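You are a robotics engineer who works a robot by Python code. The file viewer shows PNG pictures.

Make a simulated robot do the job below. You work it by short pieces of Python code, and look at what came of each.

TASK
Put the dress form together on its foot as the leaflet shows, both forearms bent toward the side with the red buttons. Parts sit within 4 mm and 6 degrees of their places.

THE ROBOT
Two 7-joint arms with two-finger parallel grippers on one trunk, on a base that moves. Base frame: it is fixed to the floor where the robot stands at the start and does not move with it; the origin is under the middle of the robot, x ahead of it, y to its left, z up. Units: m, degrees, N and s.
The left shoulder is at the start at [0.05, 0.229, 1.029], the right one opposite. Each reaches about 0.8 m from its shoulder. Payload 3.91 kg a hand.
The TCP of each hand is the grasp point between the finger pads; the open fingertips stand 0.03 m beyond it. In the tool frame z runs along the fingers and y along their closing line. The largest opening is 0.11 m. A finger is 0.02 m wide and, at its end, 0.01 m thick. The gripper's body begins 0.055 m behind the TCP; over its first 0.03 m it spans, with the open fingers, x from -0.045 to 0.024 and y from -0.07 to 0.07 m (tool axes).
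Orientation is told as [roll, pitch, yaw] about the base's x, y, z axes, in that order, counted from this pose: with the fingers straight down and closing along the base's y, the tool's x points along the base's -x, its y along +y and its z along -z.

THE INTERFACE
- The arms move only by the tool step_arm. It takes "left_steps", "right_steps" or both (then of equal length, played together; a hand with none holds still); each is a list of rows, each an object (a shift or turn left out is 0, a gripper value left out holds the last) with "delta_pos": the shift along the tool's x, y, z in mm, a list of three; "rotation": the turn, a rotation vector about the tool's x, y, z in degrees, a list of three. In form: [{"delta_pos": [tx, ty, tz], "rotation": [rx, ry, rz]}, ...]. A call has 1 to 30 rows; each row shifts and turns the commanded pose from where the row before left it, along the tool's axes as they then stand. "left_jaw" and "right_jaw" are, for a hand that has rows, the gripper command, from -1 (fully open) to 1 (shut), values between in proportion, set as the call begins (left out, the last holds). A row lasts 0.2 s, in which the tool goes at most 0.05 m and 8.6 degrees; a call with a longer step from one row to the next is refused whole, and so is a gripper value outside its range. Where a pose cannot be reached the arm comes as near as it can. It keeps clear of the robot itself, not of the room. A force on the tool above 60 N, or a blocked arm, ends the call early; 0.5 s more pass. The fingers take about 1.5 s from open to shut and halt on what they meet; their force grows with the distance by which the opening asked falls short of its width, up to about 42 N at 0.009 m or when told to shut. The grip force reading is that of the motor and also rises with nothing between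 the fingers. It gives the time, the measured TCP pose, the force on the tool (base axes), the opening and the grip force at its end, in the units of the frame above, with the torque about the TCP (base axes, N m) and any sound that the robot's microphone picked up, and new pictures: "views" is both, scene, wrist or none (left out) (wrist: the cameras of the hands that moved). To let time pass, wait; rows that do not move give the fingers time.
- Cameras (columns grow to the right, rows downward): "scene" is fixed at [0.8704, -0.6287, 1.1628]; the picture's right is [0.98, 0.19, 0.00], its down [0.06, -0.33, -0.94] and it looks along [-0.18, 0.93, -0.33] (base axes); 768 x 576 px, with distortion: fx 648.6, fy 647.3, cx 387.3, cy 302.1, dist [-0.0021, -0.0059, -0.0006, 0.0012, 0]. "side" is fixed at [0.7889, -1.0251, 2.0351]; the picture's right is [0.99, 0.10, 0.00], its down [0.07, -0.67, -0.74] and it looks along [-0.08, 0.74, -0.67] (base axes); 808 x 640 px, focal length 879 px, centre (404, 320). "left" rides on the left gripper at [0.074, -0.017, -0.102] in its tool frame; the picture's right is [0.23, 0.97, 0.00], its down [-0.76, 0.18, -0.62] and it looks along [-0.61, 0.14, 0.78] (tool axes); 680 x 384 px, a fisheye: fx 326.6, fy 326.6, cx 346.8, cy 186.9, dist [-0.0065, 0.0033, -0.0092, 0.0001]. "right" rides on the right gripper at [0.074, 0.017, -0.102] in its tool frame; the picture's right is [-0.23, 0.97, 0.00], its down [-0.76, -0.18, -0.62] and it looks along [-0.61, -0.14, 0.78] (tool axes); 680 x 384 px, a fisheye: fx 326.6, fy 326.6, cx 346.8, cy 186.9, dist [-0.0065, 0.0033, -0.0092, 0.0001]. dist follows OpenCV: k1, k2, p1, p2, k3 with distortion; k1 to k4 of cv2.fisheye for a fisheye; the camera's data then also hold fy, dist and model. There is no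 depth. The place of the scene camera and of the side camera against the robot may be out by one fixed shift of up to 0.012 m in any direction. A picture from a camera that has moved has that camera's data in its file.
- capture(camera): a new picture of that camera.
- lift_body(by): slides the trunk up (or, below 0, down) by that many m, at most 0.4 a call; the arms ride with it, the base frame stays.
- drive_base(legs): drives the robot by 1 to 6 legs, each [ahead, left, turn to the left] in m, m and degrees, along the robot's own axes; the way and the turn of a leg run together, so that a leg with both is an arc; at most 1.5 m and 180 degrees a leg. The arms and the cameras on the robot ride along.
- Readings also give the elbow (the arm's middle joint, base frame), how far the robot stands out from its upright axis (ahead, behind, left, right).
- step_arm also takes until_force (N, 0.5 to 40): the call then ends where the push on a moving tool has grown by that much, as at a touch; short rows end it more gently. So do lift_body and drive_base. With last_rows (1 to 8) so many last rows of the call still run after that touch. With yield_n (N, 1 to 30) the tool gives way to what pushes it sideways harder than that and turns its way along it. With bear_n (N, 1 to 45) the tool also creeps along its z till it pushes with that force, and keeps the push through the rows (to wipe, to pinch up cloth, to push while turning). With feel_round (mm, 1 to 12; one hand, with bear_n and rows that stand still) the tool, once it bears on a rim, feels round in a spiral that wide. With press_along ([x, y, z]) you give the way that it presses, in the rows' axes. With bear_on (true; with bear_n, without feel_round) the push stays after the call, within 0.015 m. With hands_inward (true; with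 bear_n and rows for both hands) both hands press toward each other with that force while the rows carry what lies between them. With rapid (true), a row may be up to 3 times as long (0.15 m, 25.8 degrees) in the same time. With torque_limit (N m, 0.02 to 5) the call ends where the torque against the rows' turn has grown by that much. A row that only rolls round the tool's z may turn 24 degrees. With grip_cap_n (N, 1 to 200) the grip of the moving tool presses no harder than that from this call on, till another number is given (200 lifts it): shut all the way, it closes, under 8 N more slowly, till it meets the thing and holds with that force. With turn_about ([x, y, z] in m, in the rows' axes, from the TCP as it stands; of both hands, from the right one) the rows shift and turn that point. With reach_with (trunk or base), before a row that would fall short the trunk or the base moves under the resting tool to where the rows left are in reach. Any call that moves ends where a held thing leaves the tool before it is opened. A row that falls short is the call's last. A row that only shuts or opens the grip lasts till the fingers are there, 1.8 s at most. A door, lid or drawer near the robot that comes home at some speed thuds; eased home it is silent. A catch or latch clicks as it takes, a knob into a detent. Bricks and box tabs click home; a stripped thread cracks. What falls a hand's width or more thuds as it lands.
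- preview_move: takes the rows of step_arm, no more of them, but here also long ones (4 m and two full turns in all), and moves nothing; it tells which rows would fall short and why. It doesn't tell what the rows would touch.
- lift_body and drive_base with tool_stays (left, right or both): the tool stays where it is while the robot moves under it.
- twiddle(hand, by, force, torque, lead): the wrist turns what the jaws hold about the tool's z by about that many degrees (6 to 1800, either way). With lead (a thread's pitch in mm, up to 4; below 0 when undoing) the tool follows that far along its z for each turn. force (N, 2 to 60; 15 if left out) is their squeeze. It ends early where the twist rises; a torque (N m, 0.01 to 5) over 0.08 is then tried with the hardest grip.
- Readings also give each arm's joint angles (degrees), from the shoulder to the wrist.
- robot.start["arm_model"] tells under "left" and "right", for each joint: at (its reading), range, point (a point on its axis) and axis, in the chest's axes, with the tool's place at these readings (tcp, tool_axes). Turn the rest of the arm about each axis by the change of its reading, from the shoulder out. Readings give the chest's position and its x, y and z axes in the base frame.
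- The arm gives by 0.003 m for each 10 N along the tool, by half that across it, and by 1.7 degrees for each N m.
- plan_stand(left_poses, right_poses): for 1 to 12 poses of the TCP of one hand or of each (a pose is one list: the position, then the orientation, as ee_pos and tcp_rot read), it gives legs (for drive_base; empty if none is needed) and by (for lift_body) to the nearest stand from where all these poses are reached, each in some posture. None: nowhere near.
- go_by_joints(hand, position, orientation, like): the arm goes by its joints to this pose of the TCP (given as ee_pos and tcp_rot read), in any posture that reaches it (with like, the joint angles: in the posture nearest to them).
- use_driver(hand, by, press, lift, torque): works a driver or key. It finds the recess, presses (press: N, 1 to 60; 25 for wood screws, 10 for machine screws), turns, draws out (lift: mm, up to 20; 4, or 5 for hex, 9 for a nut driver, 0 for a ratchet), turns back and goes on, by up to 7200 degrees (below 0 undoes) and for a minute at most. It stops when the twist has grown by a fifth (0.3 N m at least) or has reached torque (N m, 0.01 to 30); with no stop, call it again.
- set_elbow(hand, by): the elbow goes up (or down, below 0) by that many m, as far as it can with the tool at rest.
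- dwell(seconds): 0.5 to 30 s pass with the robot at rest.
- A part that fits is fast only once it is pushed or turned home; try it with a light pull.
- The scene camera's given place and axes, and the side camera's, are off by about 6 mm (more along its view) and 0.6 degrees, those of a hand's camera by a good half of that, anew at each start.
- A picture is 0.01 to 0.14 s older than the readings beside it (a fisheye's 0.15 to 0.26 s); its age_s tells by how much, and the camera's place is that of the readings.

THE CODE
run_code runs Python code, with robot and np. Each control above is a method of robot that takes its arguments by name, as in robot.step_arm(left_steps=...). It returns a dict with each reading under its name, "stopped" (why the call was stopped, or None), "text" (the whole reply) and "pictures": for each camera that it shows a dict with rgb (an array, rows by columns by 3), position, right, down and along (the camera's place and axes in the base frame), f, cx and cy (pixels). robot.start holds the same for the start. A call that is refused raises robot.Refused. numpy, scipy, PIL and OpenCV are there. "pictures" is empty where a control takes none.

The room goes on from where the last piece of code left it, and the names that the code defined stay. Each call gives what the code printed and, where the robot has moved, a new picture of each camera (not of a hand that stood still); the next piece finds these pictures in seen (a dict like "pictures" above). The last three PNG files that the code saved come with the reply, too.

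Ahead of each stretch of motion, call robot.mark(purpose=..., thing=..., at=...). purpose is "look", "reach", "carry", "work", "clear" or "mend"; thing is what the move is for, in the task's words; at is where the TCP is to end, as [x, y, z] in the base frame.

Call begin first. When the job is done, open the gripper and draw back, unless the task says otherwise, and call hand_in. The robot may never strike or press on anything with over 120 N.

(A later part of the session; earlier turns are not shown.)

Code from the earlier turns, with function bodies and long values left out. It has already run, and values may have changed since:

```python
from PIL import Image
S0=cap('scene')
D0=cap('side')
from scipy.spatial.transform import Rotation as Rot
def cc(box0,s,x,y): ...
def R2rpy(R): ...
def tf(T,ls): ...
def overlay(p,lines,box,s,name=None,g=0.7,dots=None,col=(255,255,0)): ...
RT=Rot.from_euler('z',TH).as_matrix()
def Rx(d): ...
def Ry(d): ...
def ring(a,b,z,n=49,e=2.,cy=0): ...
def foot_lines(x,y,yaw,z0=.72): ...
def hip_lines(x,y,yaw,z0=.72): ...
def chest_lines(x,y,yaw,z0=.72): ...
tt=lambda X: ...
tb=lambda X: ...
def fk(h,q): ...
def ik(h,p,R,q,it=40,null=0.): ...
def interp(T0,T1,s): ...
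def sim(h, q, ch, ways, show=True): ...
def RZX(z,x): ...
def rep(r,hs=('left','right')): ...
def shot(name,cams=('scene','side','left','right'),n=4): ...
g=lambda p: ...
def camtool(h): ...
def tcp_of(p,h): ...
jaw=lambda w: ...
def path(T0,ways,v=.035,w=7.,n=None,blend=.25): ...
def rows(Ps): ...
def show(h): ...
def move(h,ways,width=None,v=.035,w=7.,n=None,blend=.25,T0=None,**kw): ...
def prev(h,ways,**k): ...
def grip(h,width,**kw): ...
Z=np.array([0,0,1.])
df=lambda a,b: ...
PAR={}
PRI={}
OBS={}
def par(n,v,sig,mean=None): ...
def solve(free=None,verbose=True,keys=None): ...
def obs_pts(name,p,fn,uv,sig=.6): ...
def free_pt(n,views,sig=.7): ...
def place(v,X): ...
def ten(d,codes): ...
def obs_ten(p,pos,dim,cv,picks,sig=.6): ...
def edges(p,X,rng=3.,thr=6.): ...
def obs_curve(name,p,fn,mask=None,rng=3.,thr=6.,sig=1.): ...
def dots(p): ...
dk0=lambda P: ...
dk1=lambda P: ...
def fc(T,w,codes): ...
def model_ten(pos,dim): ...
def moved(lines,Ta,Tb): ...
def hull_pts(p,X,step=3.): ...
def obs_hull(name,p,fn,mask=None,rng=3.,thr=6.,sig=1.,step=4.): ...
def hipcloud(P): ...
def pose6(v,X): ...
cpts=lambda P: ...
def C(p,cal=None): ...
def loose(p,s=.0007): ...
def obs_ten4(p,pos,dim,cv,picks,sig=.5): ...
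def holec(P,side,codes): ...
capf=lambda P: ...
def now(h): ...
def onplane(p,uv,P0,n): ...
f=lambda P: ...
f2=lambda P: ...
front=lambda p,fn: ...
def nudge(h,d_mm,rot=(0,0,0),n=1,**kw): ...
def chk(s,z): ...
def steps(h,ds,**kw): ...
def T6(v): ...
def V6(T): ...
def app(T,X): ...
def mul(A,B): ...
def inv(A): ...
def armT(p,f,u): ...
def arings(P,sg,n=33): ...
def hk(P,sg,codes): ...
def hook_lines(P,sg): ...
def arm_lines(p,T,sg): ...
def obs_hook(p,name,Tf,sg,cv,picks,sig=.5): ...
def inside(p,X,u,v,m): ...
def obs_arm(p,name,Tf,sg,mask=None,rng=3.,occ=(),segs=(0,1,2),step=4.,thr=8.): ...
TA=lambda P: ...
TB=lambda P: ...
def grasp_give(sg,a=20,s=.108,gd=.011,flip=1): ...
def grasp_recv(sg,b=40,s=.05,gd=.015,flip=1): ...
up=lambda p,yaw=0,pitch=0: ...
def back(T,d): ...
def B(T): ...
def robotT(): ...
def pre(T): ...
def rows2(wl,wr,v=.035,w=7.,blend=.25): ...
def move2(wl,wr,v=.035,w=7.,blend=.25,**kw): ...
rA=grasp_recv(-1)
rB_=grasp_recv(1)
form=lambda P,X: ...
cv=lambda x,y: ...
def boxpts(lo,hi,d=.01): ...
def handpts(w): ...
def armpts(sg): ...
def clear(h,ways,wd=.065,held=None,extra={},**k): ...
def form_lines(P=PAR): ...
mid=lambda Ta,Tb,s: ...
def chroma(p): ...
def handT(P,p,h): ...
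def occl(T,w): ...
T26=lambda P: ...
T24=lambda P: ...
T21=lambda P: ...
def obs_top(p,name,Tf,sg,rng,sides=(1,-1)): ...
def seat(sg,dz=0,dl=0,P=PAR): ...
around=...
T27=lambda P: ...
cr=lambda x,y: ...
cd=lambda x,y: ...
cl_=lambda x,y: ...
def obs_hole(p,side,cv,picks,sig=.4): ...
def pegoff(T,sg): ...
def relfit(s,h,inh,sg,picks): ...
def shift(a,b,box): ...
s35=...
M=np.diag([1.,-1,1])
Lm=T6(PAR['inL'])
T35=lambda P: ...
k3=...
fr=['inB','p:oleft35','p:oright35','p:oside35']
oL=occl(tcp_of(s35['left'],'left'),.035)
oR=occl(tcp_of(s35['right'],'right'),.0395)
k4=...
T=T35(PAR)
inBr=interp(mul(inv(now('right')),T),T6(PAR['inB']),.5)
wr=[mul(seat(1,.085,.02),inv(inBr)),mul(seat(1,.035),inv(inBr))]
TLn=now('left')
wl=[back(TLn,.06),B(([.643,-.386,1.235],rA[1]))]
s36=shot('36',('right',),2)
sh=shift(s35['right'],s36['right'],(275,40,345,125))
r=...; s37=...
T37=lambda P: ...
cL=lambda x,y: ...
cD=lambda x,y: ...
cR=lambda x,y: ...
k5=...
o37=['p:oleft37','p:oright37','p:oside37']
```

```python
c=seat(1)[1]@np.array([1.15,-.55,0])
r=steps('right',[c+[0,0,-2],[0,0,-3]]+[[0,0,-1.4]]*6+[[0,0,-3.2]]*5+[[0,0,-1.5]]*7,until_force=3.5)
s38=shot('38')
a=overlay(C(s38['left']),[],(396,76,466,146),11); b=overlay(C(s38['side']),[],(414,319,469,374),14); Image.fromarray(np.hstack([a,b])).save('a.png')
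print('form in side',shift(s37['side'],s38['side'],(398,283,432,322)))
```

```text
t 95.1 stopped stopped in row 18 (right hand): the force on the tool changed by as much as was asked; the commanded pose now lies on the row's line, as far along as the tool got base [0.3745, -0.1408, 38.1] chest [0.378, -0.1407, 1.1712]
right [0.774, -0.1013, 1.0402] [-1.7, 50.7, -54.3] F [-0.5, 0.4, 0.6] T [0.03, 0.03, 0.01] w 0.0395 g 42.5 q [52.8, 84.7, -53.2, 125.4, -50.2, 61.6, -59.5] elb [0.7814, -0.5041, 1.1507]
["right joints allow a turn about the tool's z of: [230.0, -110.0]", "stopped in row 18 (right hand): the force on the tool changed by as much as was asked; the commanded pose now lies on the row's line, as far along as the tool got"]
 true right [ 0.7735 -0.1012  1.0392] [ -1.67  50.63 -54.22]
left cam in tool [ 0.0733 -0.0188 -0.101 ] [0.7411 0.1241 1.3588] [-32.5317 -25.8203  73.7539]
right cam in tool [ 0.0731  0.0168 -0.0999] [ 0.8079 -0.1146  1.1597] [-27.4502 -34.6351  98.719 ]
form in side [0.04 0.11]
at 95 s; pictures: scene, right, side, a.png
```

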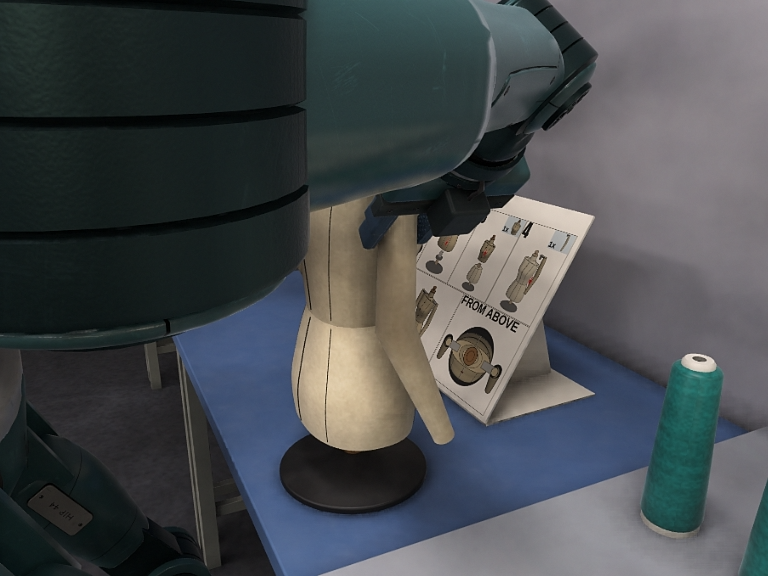

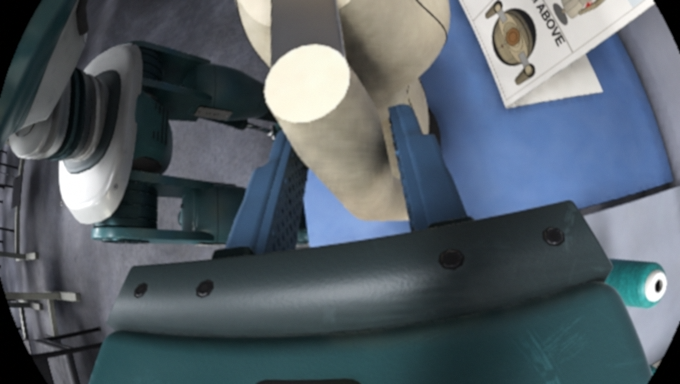

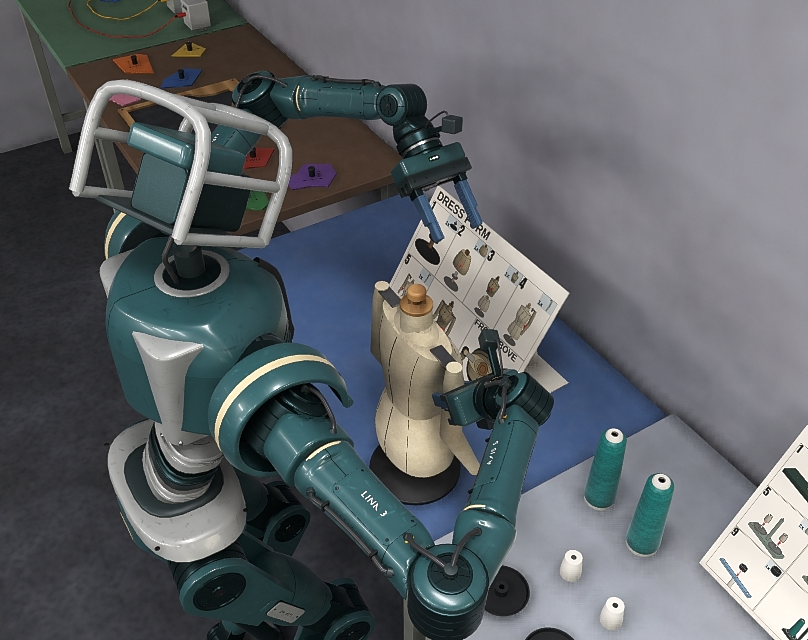

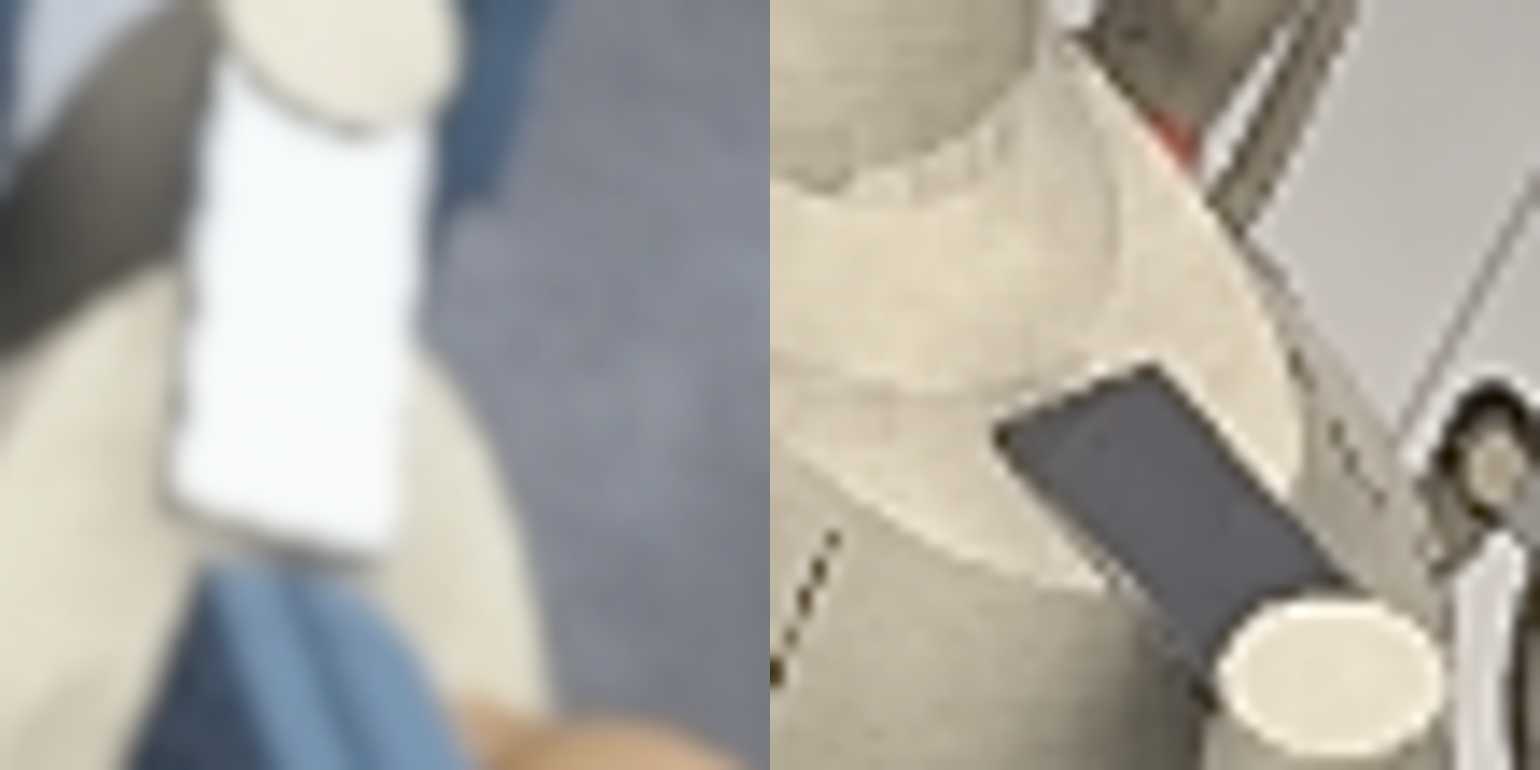

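```python
d,rv=relfit(s38,'right','inB',1,{'left':(s37['left'],cL,{('P',1,1):(172,494),('P',-1,1):(392,557)}),'side':(s37['side'],lambda x,y:cc((414,319),14,x-770,y),{('P',-1,1):(990,422),('P',1,1):(1153,357)})})
T=now('right'); wr=[(T[0]+tb([0,-.055,.045]),T[1]),B(([.64,-.63,1.33],rB_[1]))]; wl=[B(([.66,-.225,1.31],rA[1]))]
clear('right',wr,.064,None,{'B':app(seat(1),armpts(1))}); clear('left',wl,.06)
a,b=rows2(wl,wr,blend=.2); txt=robot.preview_move(left_steps=a,right_steps=b)['text']; print(txt)
if d[2]<-.022 and txt.startswith('every row'):
    robot.mark(purpose='clear',thing='finished dress form',at=wr[-1][0].tolist())
    r=grip('right',.066)
    r=move2(wl,wr,blend=.2)
    s39=shot('39',n=6)
    def both(p): return arm_lines(p,seat(1),1)+arm_lines(p,seat(-1),-1)+[dk0(PAR),form_lines()[2]]
    Image.fromarray(np.hstack([overlay(C(s39['scene']),[],(270,55,470,525),2.6),overlay(C(s39['scene']),both(s39['scene']),(270,55,470,525),2.6)])).save('a.png')
    Image.fromarray(np.hstack([overlay(C(s39['left']),both(s39['left']),(300,0,490,220),4),overlay(C(s39['right']),both(s39['right']),(230,0,420,220),4)])).save('b.png')
    Image.fromarray(np.hstack([df(S0,s39['scene']),df(D0,s39['side'])[64:]])).save('c.png')
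```

```text
{'XH@le37': array([ 0.9,  0.3, -0.6, -0. ]), 'XH@si37': array([ 0.4, -0. ,  0.1, -0.1])} [ 0.0001 -0.0024  0.001 ]
peg tip off (front,left,up) mm [  0.03  -0.61 -23.93] rot [ 0.36  0.05 -0.37]
12 rows; end q [102.  55. -49.  74. -48. 110. -40.] err 0.0000 {'hand/form': (np.float64(0.019), 0), 'hand/B': (np.float64(0.014), 1)}
7 rows; end q [115.  45. -77.  85. 139. -82. 143.] err 0.0000 {'hand/form': (np.float64(0.064), 0)}
every row is in reach
t 95.8 stopped None base [0.3745, -0.1408, 38.1] chest [0.3781, -0.1408, 1.1712]
right [0.7738, -0.1016, 1.0402] [-1.2, 50.1, -54.0] F [0.0, 0.1, 0.7] T [-0.01, 0.01, 0.01] w 0.0664 g 0.0 q [53.0, 84.7, -53.1, 125.7, -50.8, 61.7, -58.9] elb [0.7814, -0.5041, 1.1507]
['left_mean force: [-0.03, -0.01, 0.25]', 'right_mean force: [-0.34, 0.04, 0.3]', "right joints allow a turn about the tool's z of: [230.0, -110.0]"]
t 98.6 stopped None base [0.3745, -0.1408, 38.1] chest [0.378, -0.1408, 1.1709]
left [0.6583, 0.2248, 1.3113] [0.4, 50.0, 127.9] F [-0.4, -0.9, -1.0] T [-0.01, 0.04, 0.0] w 0.0605 g 0.1 q [115.7, 44.4, -78.4, 84.2, 140.2, -81.6, 143.0] elb [0.3176, 0.3585, 1.2757]
right [0.892, -0.1071, 1.3312] [-0.6, 50.0, -52.5] F [-0.6, -1.2, 0.0] T [0.02, -0.01, -0.01] w 0.0664 g 0.1 q [101.0, 53.2, -46.2, 72.2, -49.5, 112.4, -39.5] elb [0.8557, -0.3623, 1.2209]
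["left joints allow a turn about the tool's z of: [330.0, -40.0]", "right joints allow a turn about the tool's z of: [220.0, -130.0]"]
left cam in tool [ 0.0738 -0.0192 -0.1009] [0.6557 0.2605 1.4326] [-32.5065 -25.7291  73.714 ]
right cam in tool [ 0.0748  0.0181 -0.1009] [ 0.9249 -0.1185  1.4532] [-27.5404 -34.7603  98.8422]
at 99 s; pictures: scene, right, left, side, a.png, b.png, c.png
```

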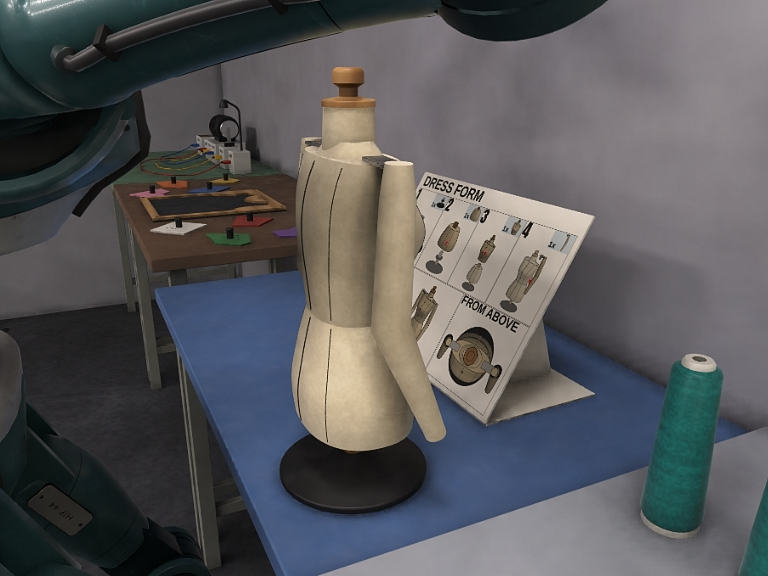

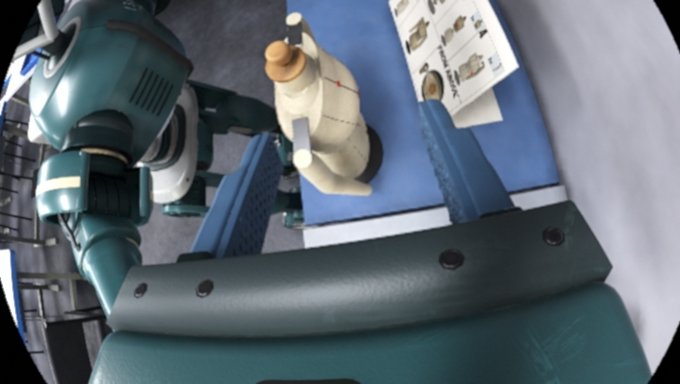

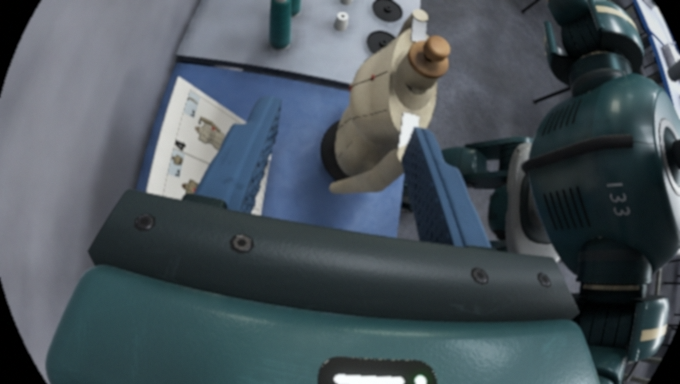

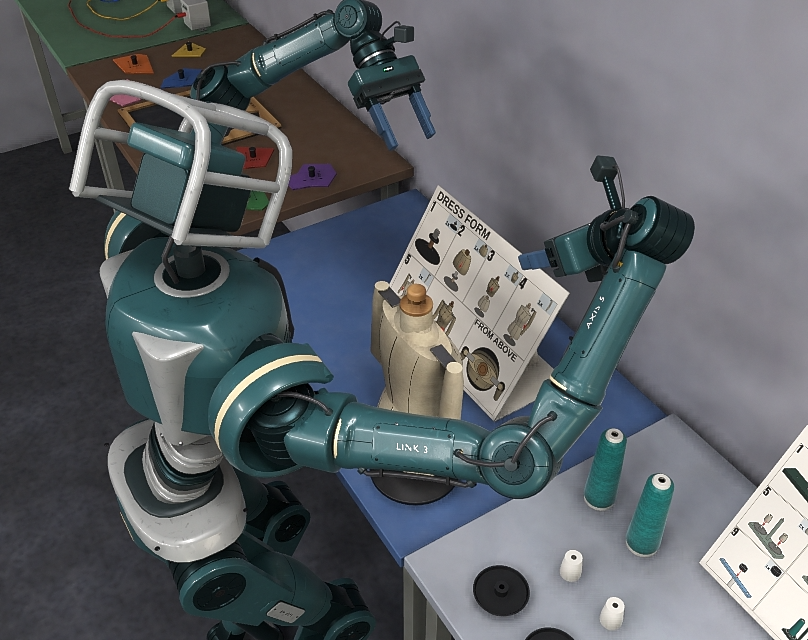

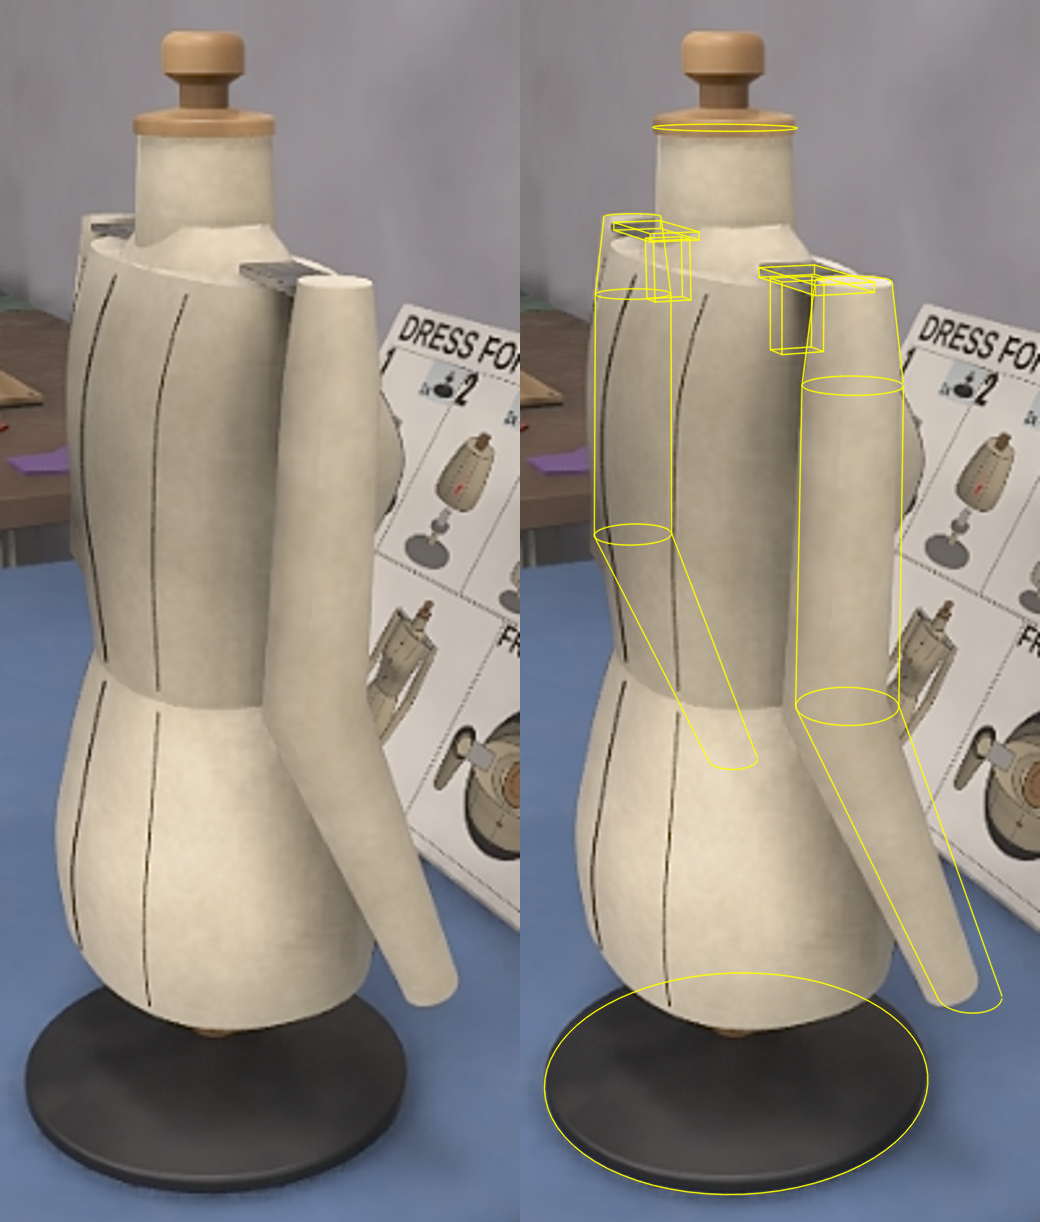

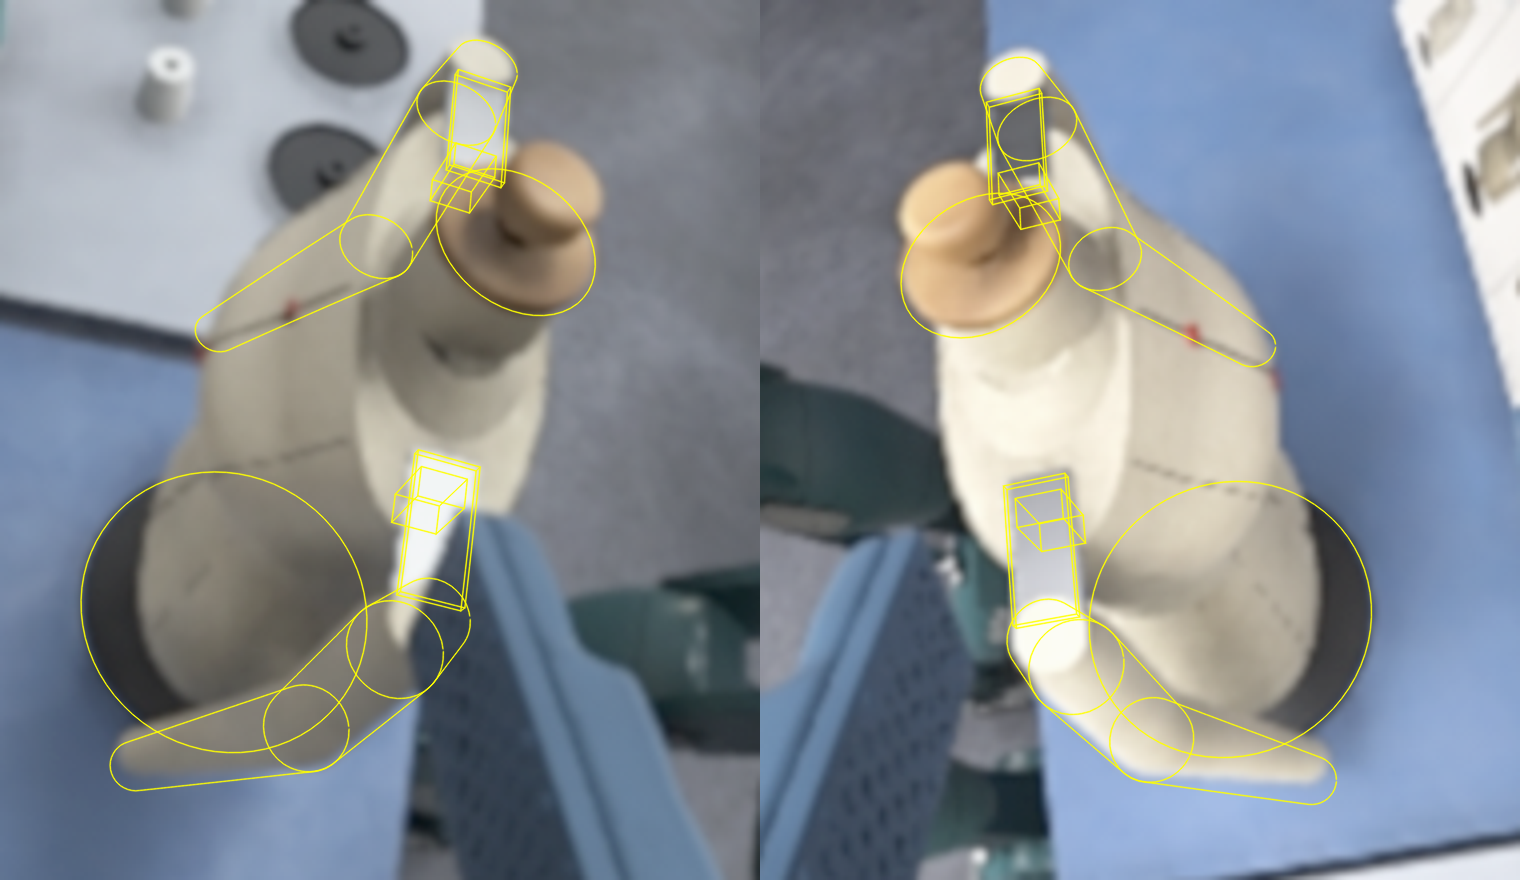

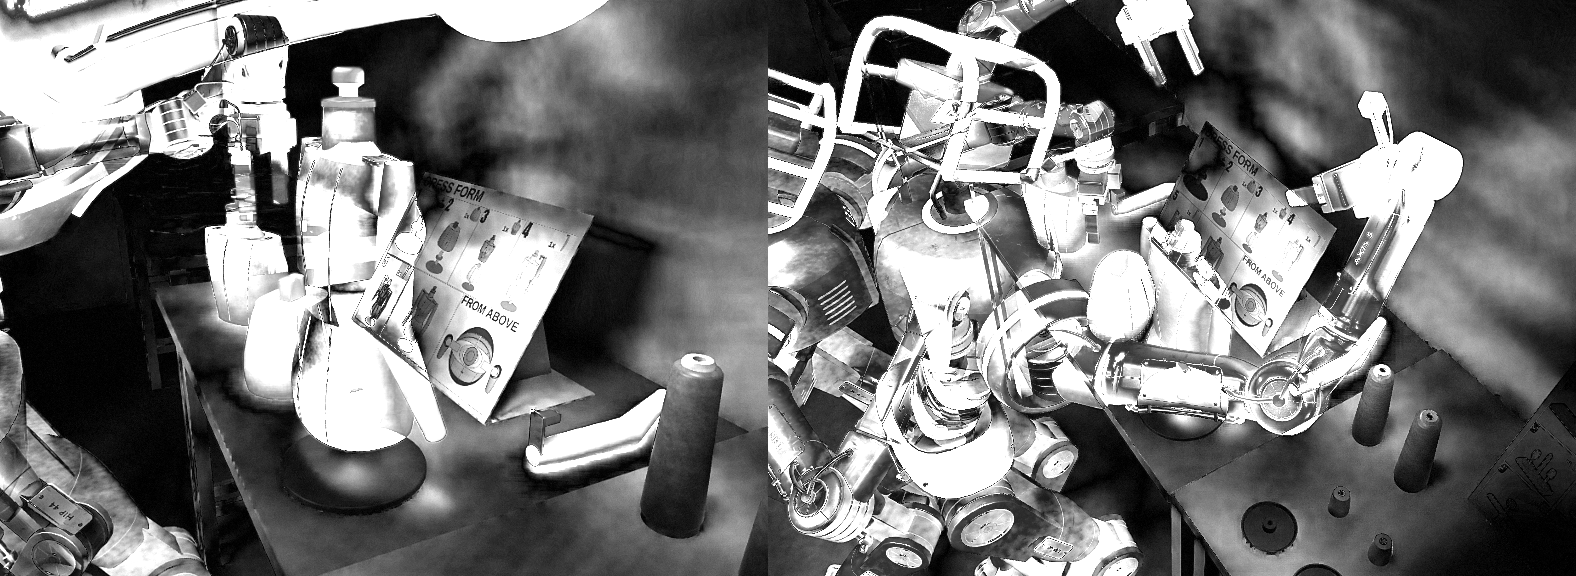

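```python
for c in('left','right'):
    loose(s39[c],.003)
    capF=lambda P:form(P,ring(P['cap'][0],P['cap'][0],P['cdim'][2]-.001))
    for rng in(4,2):
        obs_curve('cap',s39[c],capF,lambda u,v:v>64,rng); obs_curve('dk0',s39[c],dk0,(lambda u,v:(u<338)&(v<175)) if c=='left' else (lambda u,v:(u>370)&(v<178)),rng)
        solve(['p:o'+c+'39'],False,['cap@'+c[:2]+'39','dk0@'+c[:2]+'39'])
for sg,nm,c in((-1,'fA','left'),(1,'fB','right')):
    par(nm,V6(seat(sg)),[.005]*3+[.08]*3); Tf=lambda P,nm=nm:T6(P[nm])
    for rng in(8,4,2):
        kk=obs_top(s39['side'],nm,Tf,sg,2)+obs_top(s39['right'],nm,Tf,sg,2)+obs_top(s39['left'],nm,Tf,sg,2,(1,))[(1 if sg<0 else 0):]+obs_arm(chroma(s39[c]),nm,Tf,sg,lambda u,v:v>186,min(rng,5),(),(2,))
        if sg>0: kk+=obs_arm(s39['scene'],nm,Tf,sg,lambda u,v:(u>408)&((v>385)|(v<200)),rng)
        else: kk+=obs_arm(chroma(s39['side']),nm,Tf,sg,lambda u,v:u<377,3)
        solve([nm],False,kk)
    E=mul(inv(seat(sg)),Tf(PAR)); print(nm,'hook off mm',(app(E,[0,sg*.045,0])-[0,sg*.045,0]).round(4)*1000,'arm top off mm',(E[0]*1000).round(1),'rot',np.degrees(Rot.from_matrix(E[1]).as_rotvec()).round(1))
print('foot',PAR['foot'],'hips',PAR['hip8'],'chest',PAR['form'])
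for n,(a,b,bx) in dict(leaflet=(S0,s39['scene'],(460,290,530,390)),cone=(S0,s39['scene'],(672,348,726,380)),foot=(S0,s39['scene'],(272,465,345,520)),cone2=(D0,s39['side'],(645,468,680,495)),spools=(D0,s39['side'],(470,545,630,635))).items(): print(n,'shift px',shift(a,b,bx))
```

```text
fA hook off mm [ 0.8  2.2 -1.1] arm top off mm [ 0.8  2.2 -2.2] rot [-1.4  1.  -0. ]
fB hook off mm [ 1.1  0.3 -0.1] arm top off mm [ 0.9  0.3 -1.7] rot [ 2.   0.7 -0.3]
foot [  0.6995  -0.0006 126.0282] hips [  0.6988  -0.0007 127.138    0.0752] chest [  0.6989  -0.0012 126.1386   0.2008]
leaflet shift px [0.02 0.  ]
cone shift px [0.25 0.09]
foot shift px [ 0.13 -0.  ]
cone2 shift px [0.05 0.02]
spools shift px [0.02 0.03]
at 99 s; pictures: none, as the robot has not moved
```

Request:
hand_in()

```text
Handed in.
```

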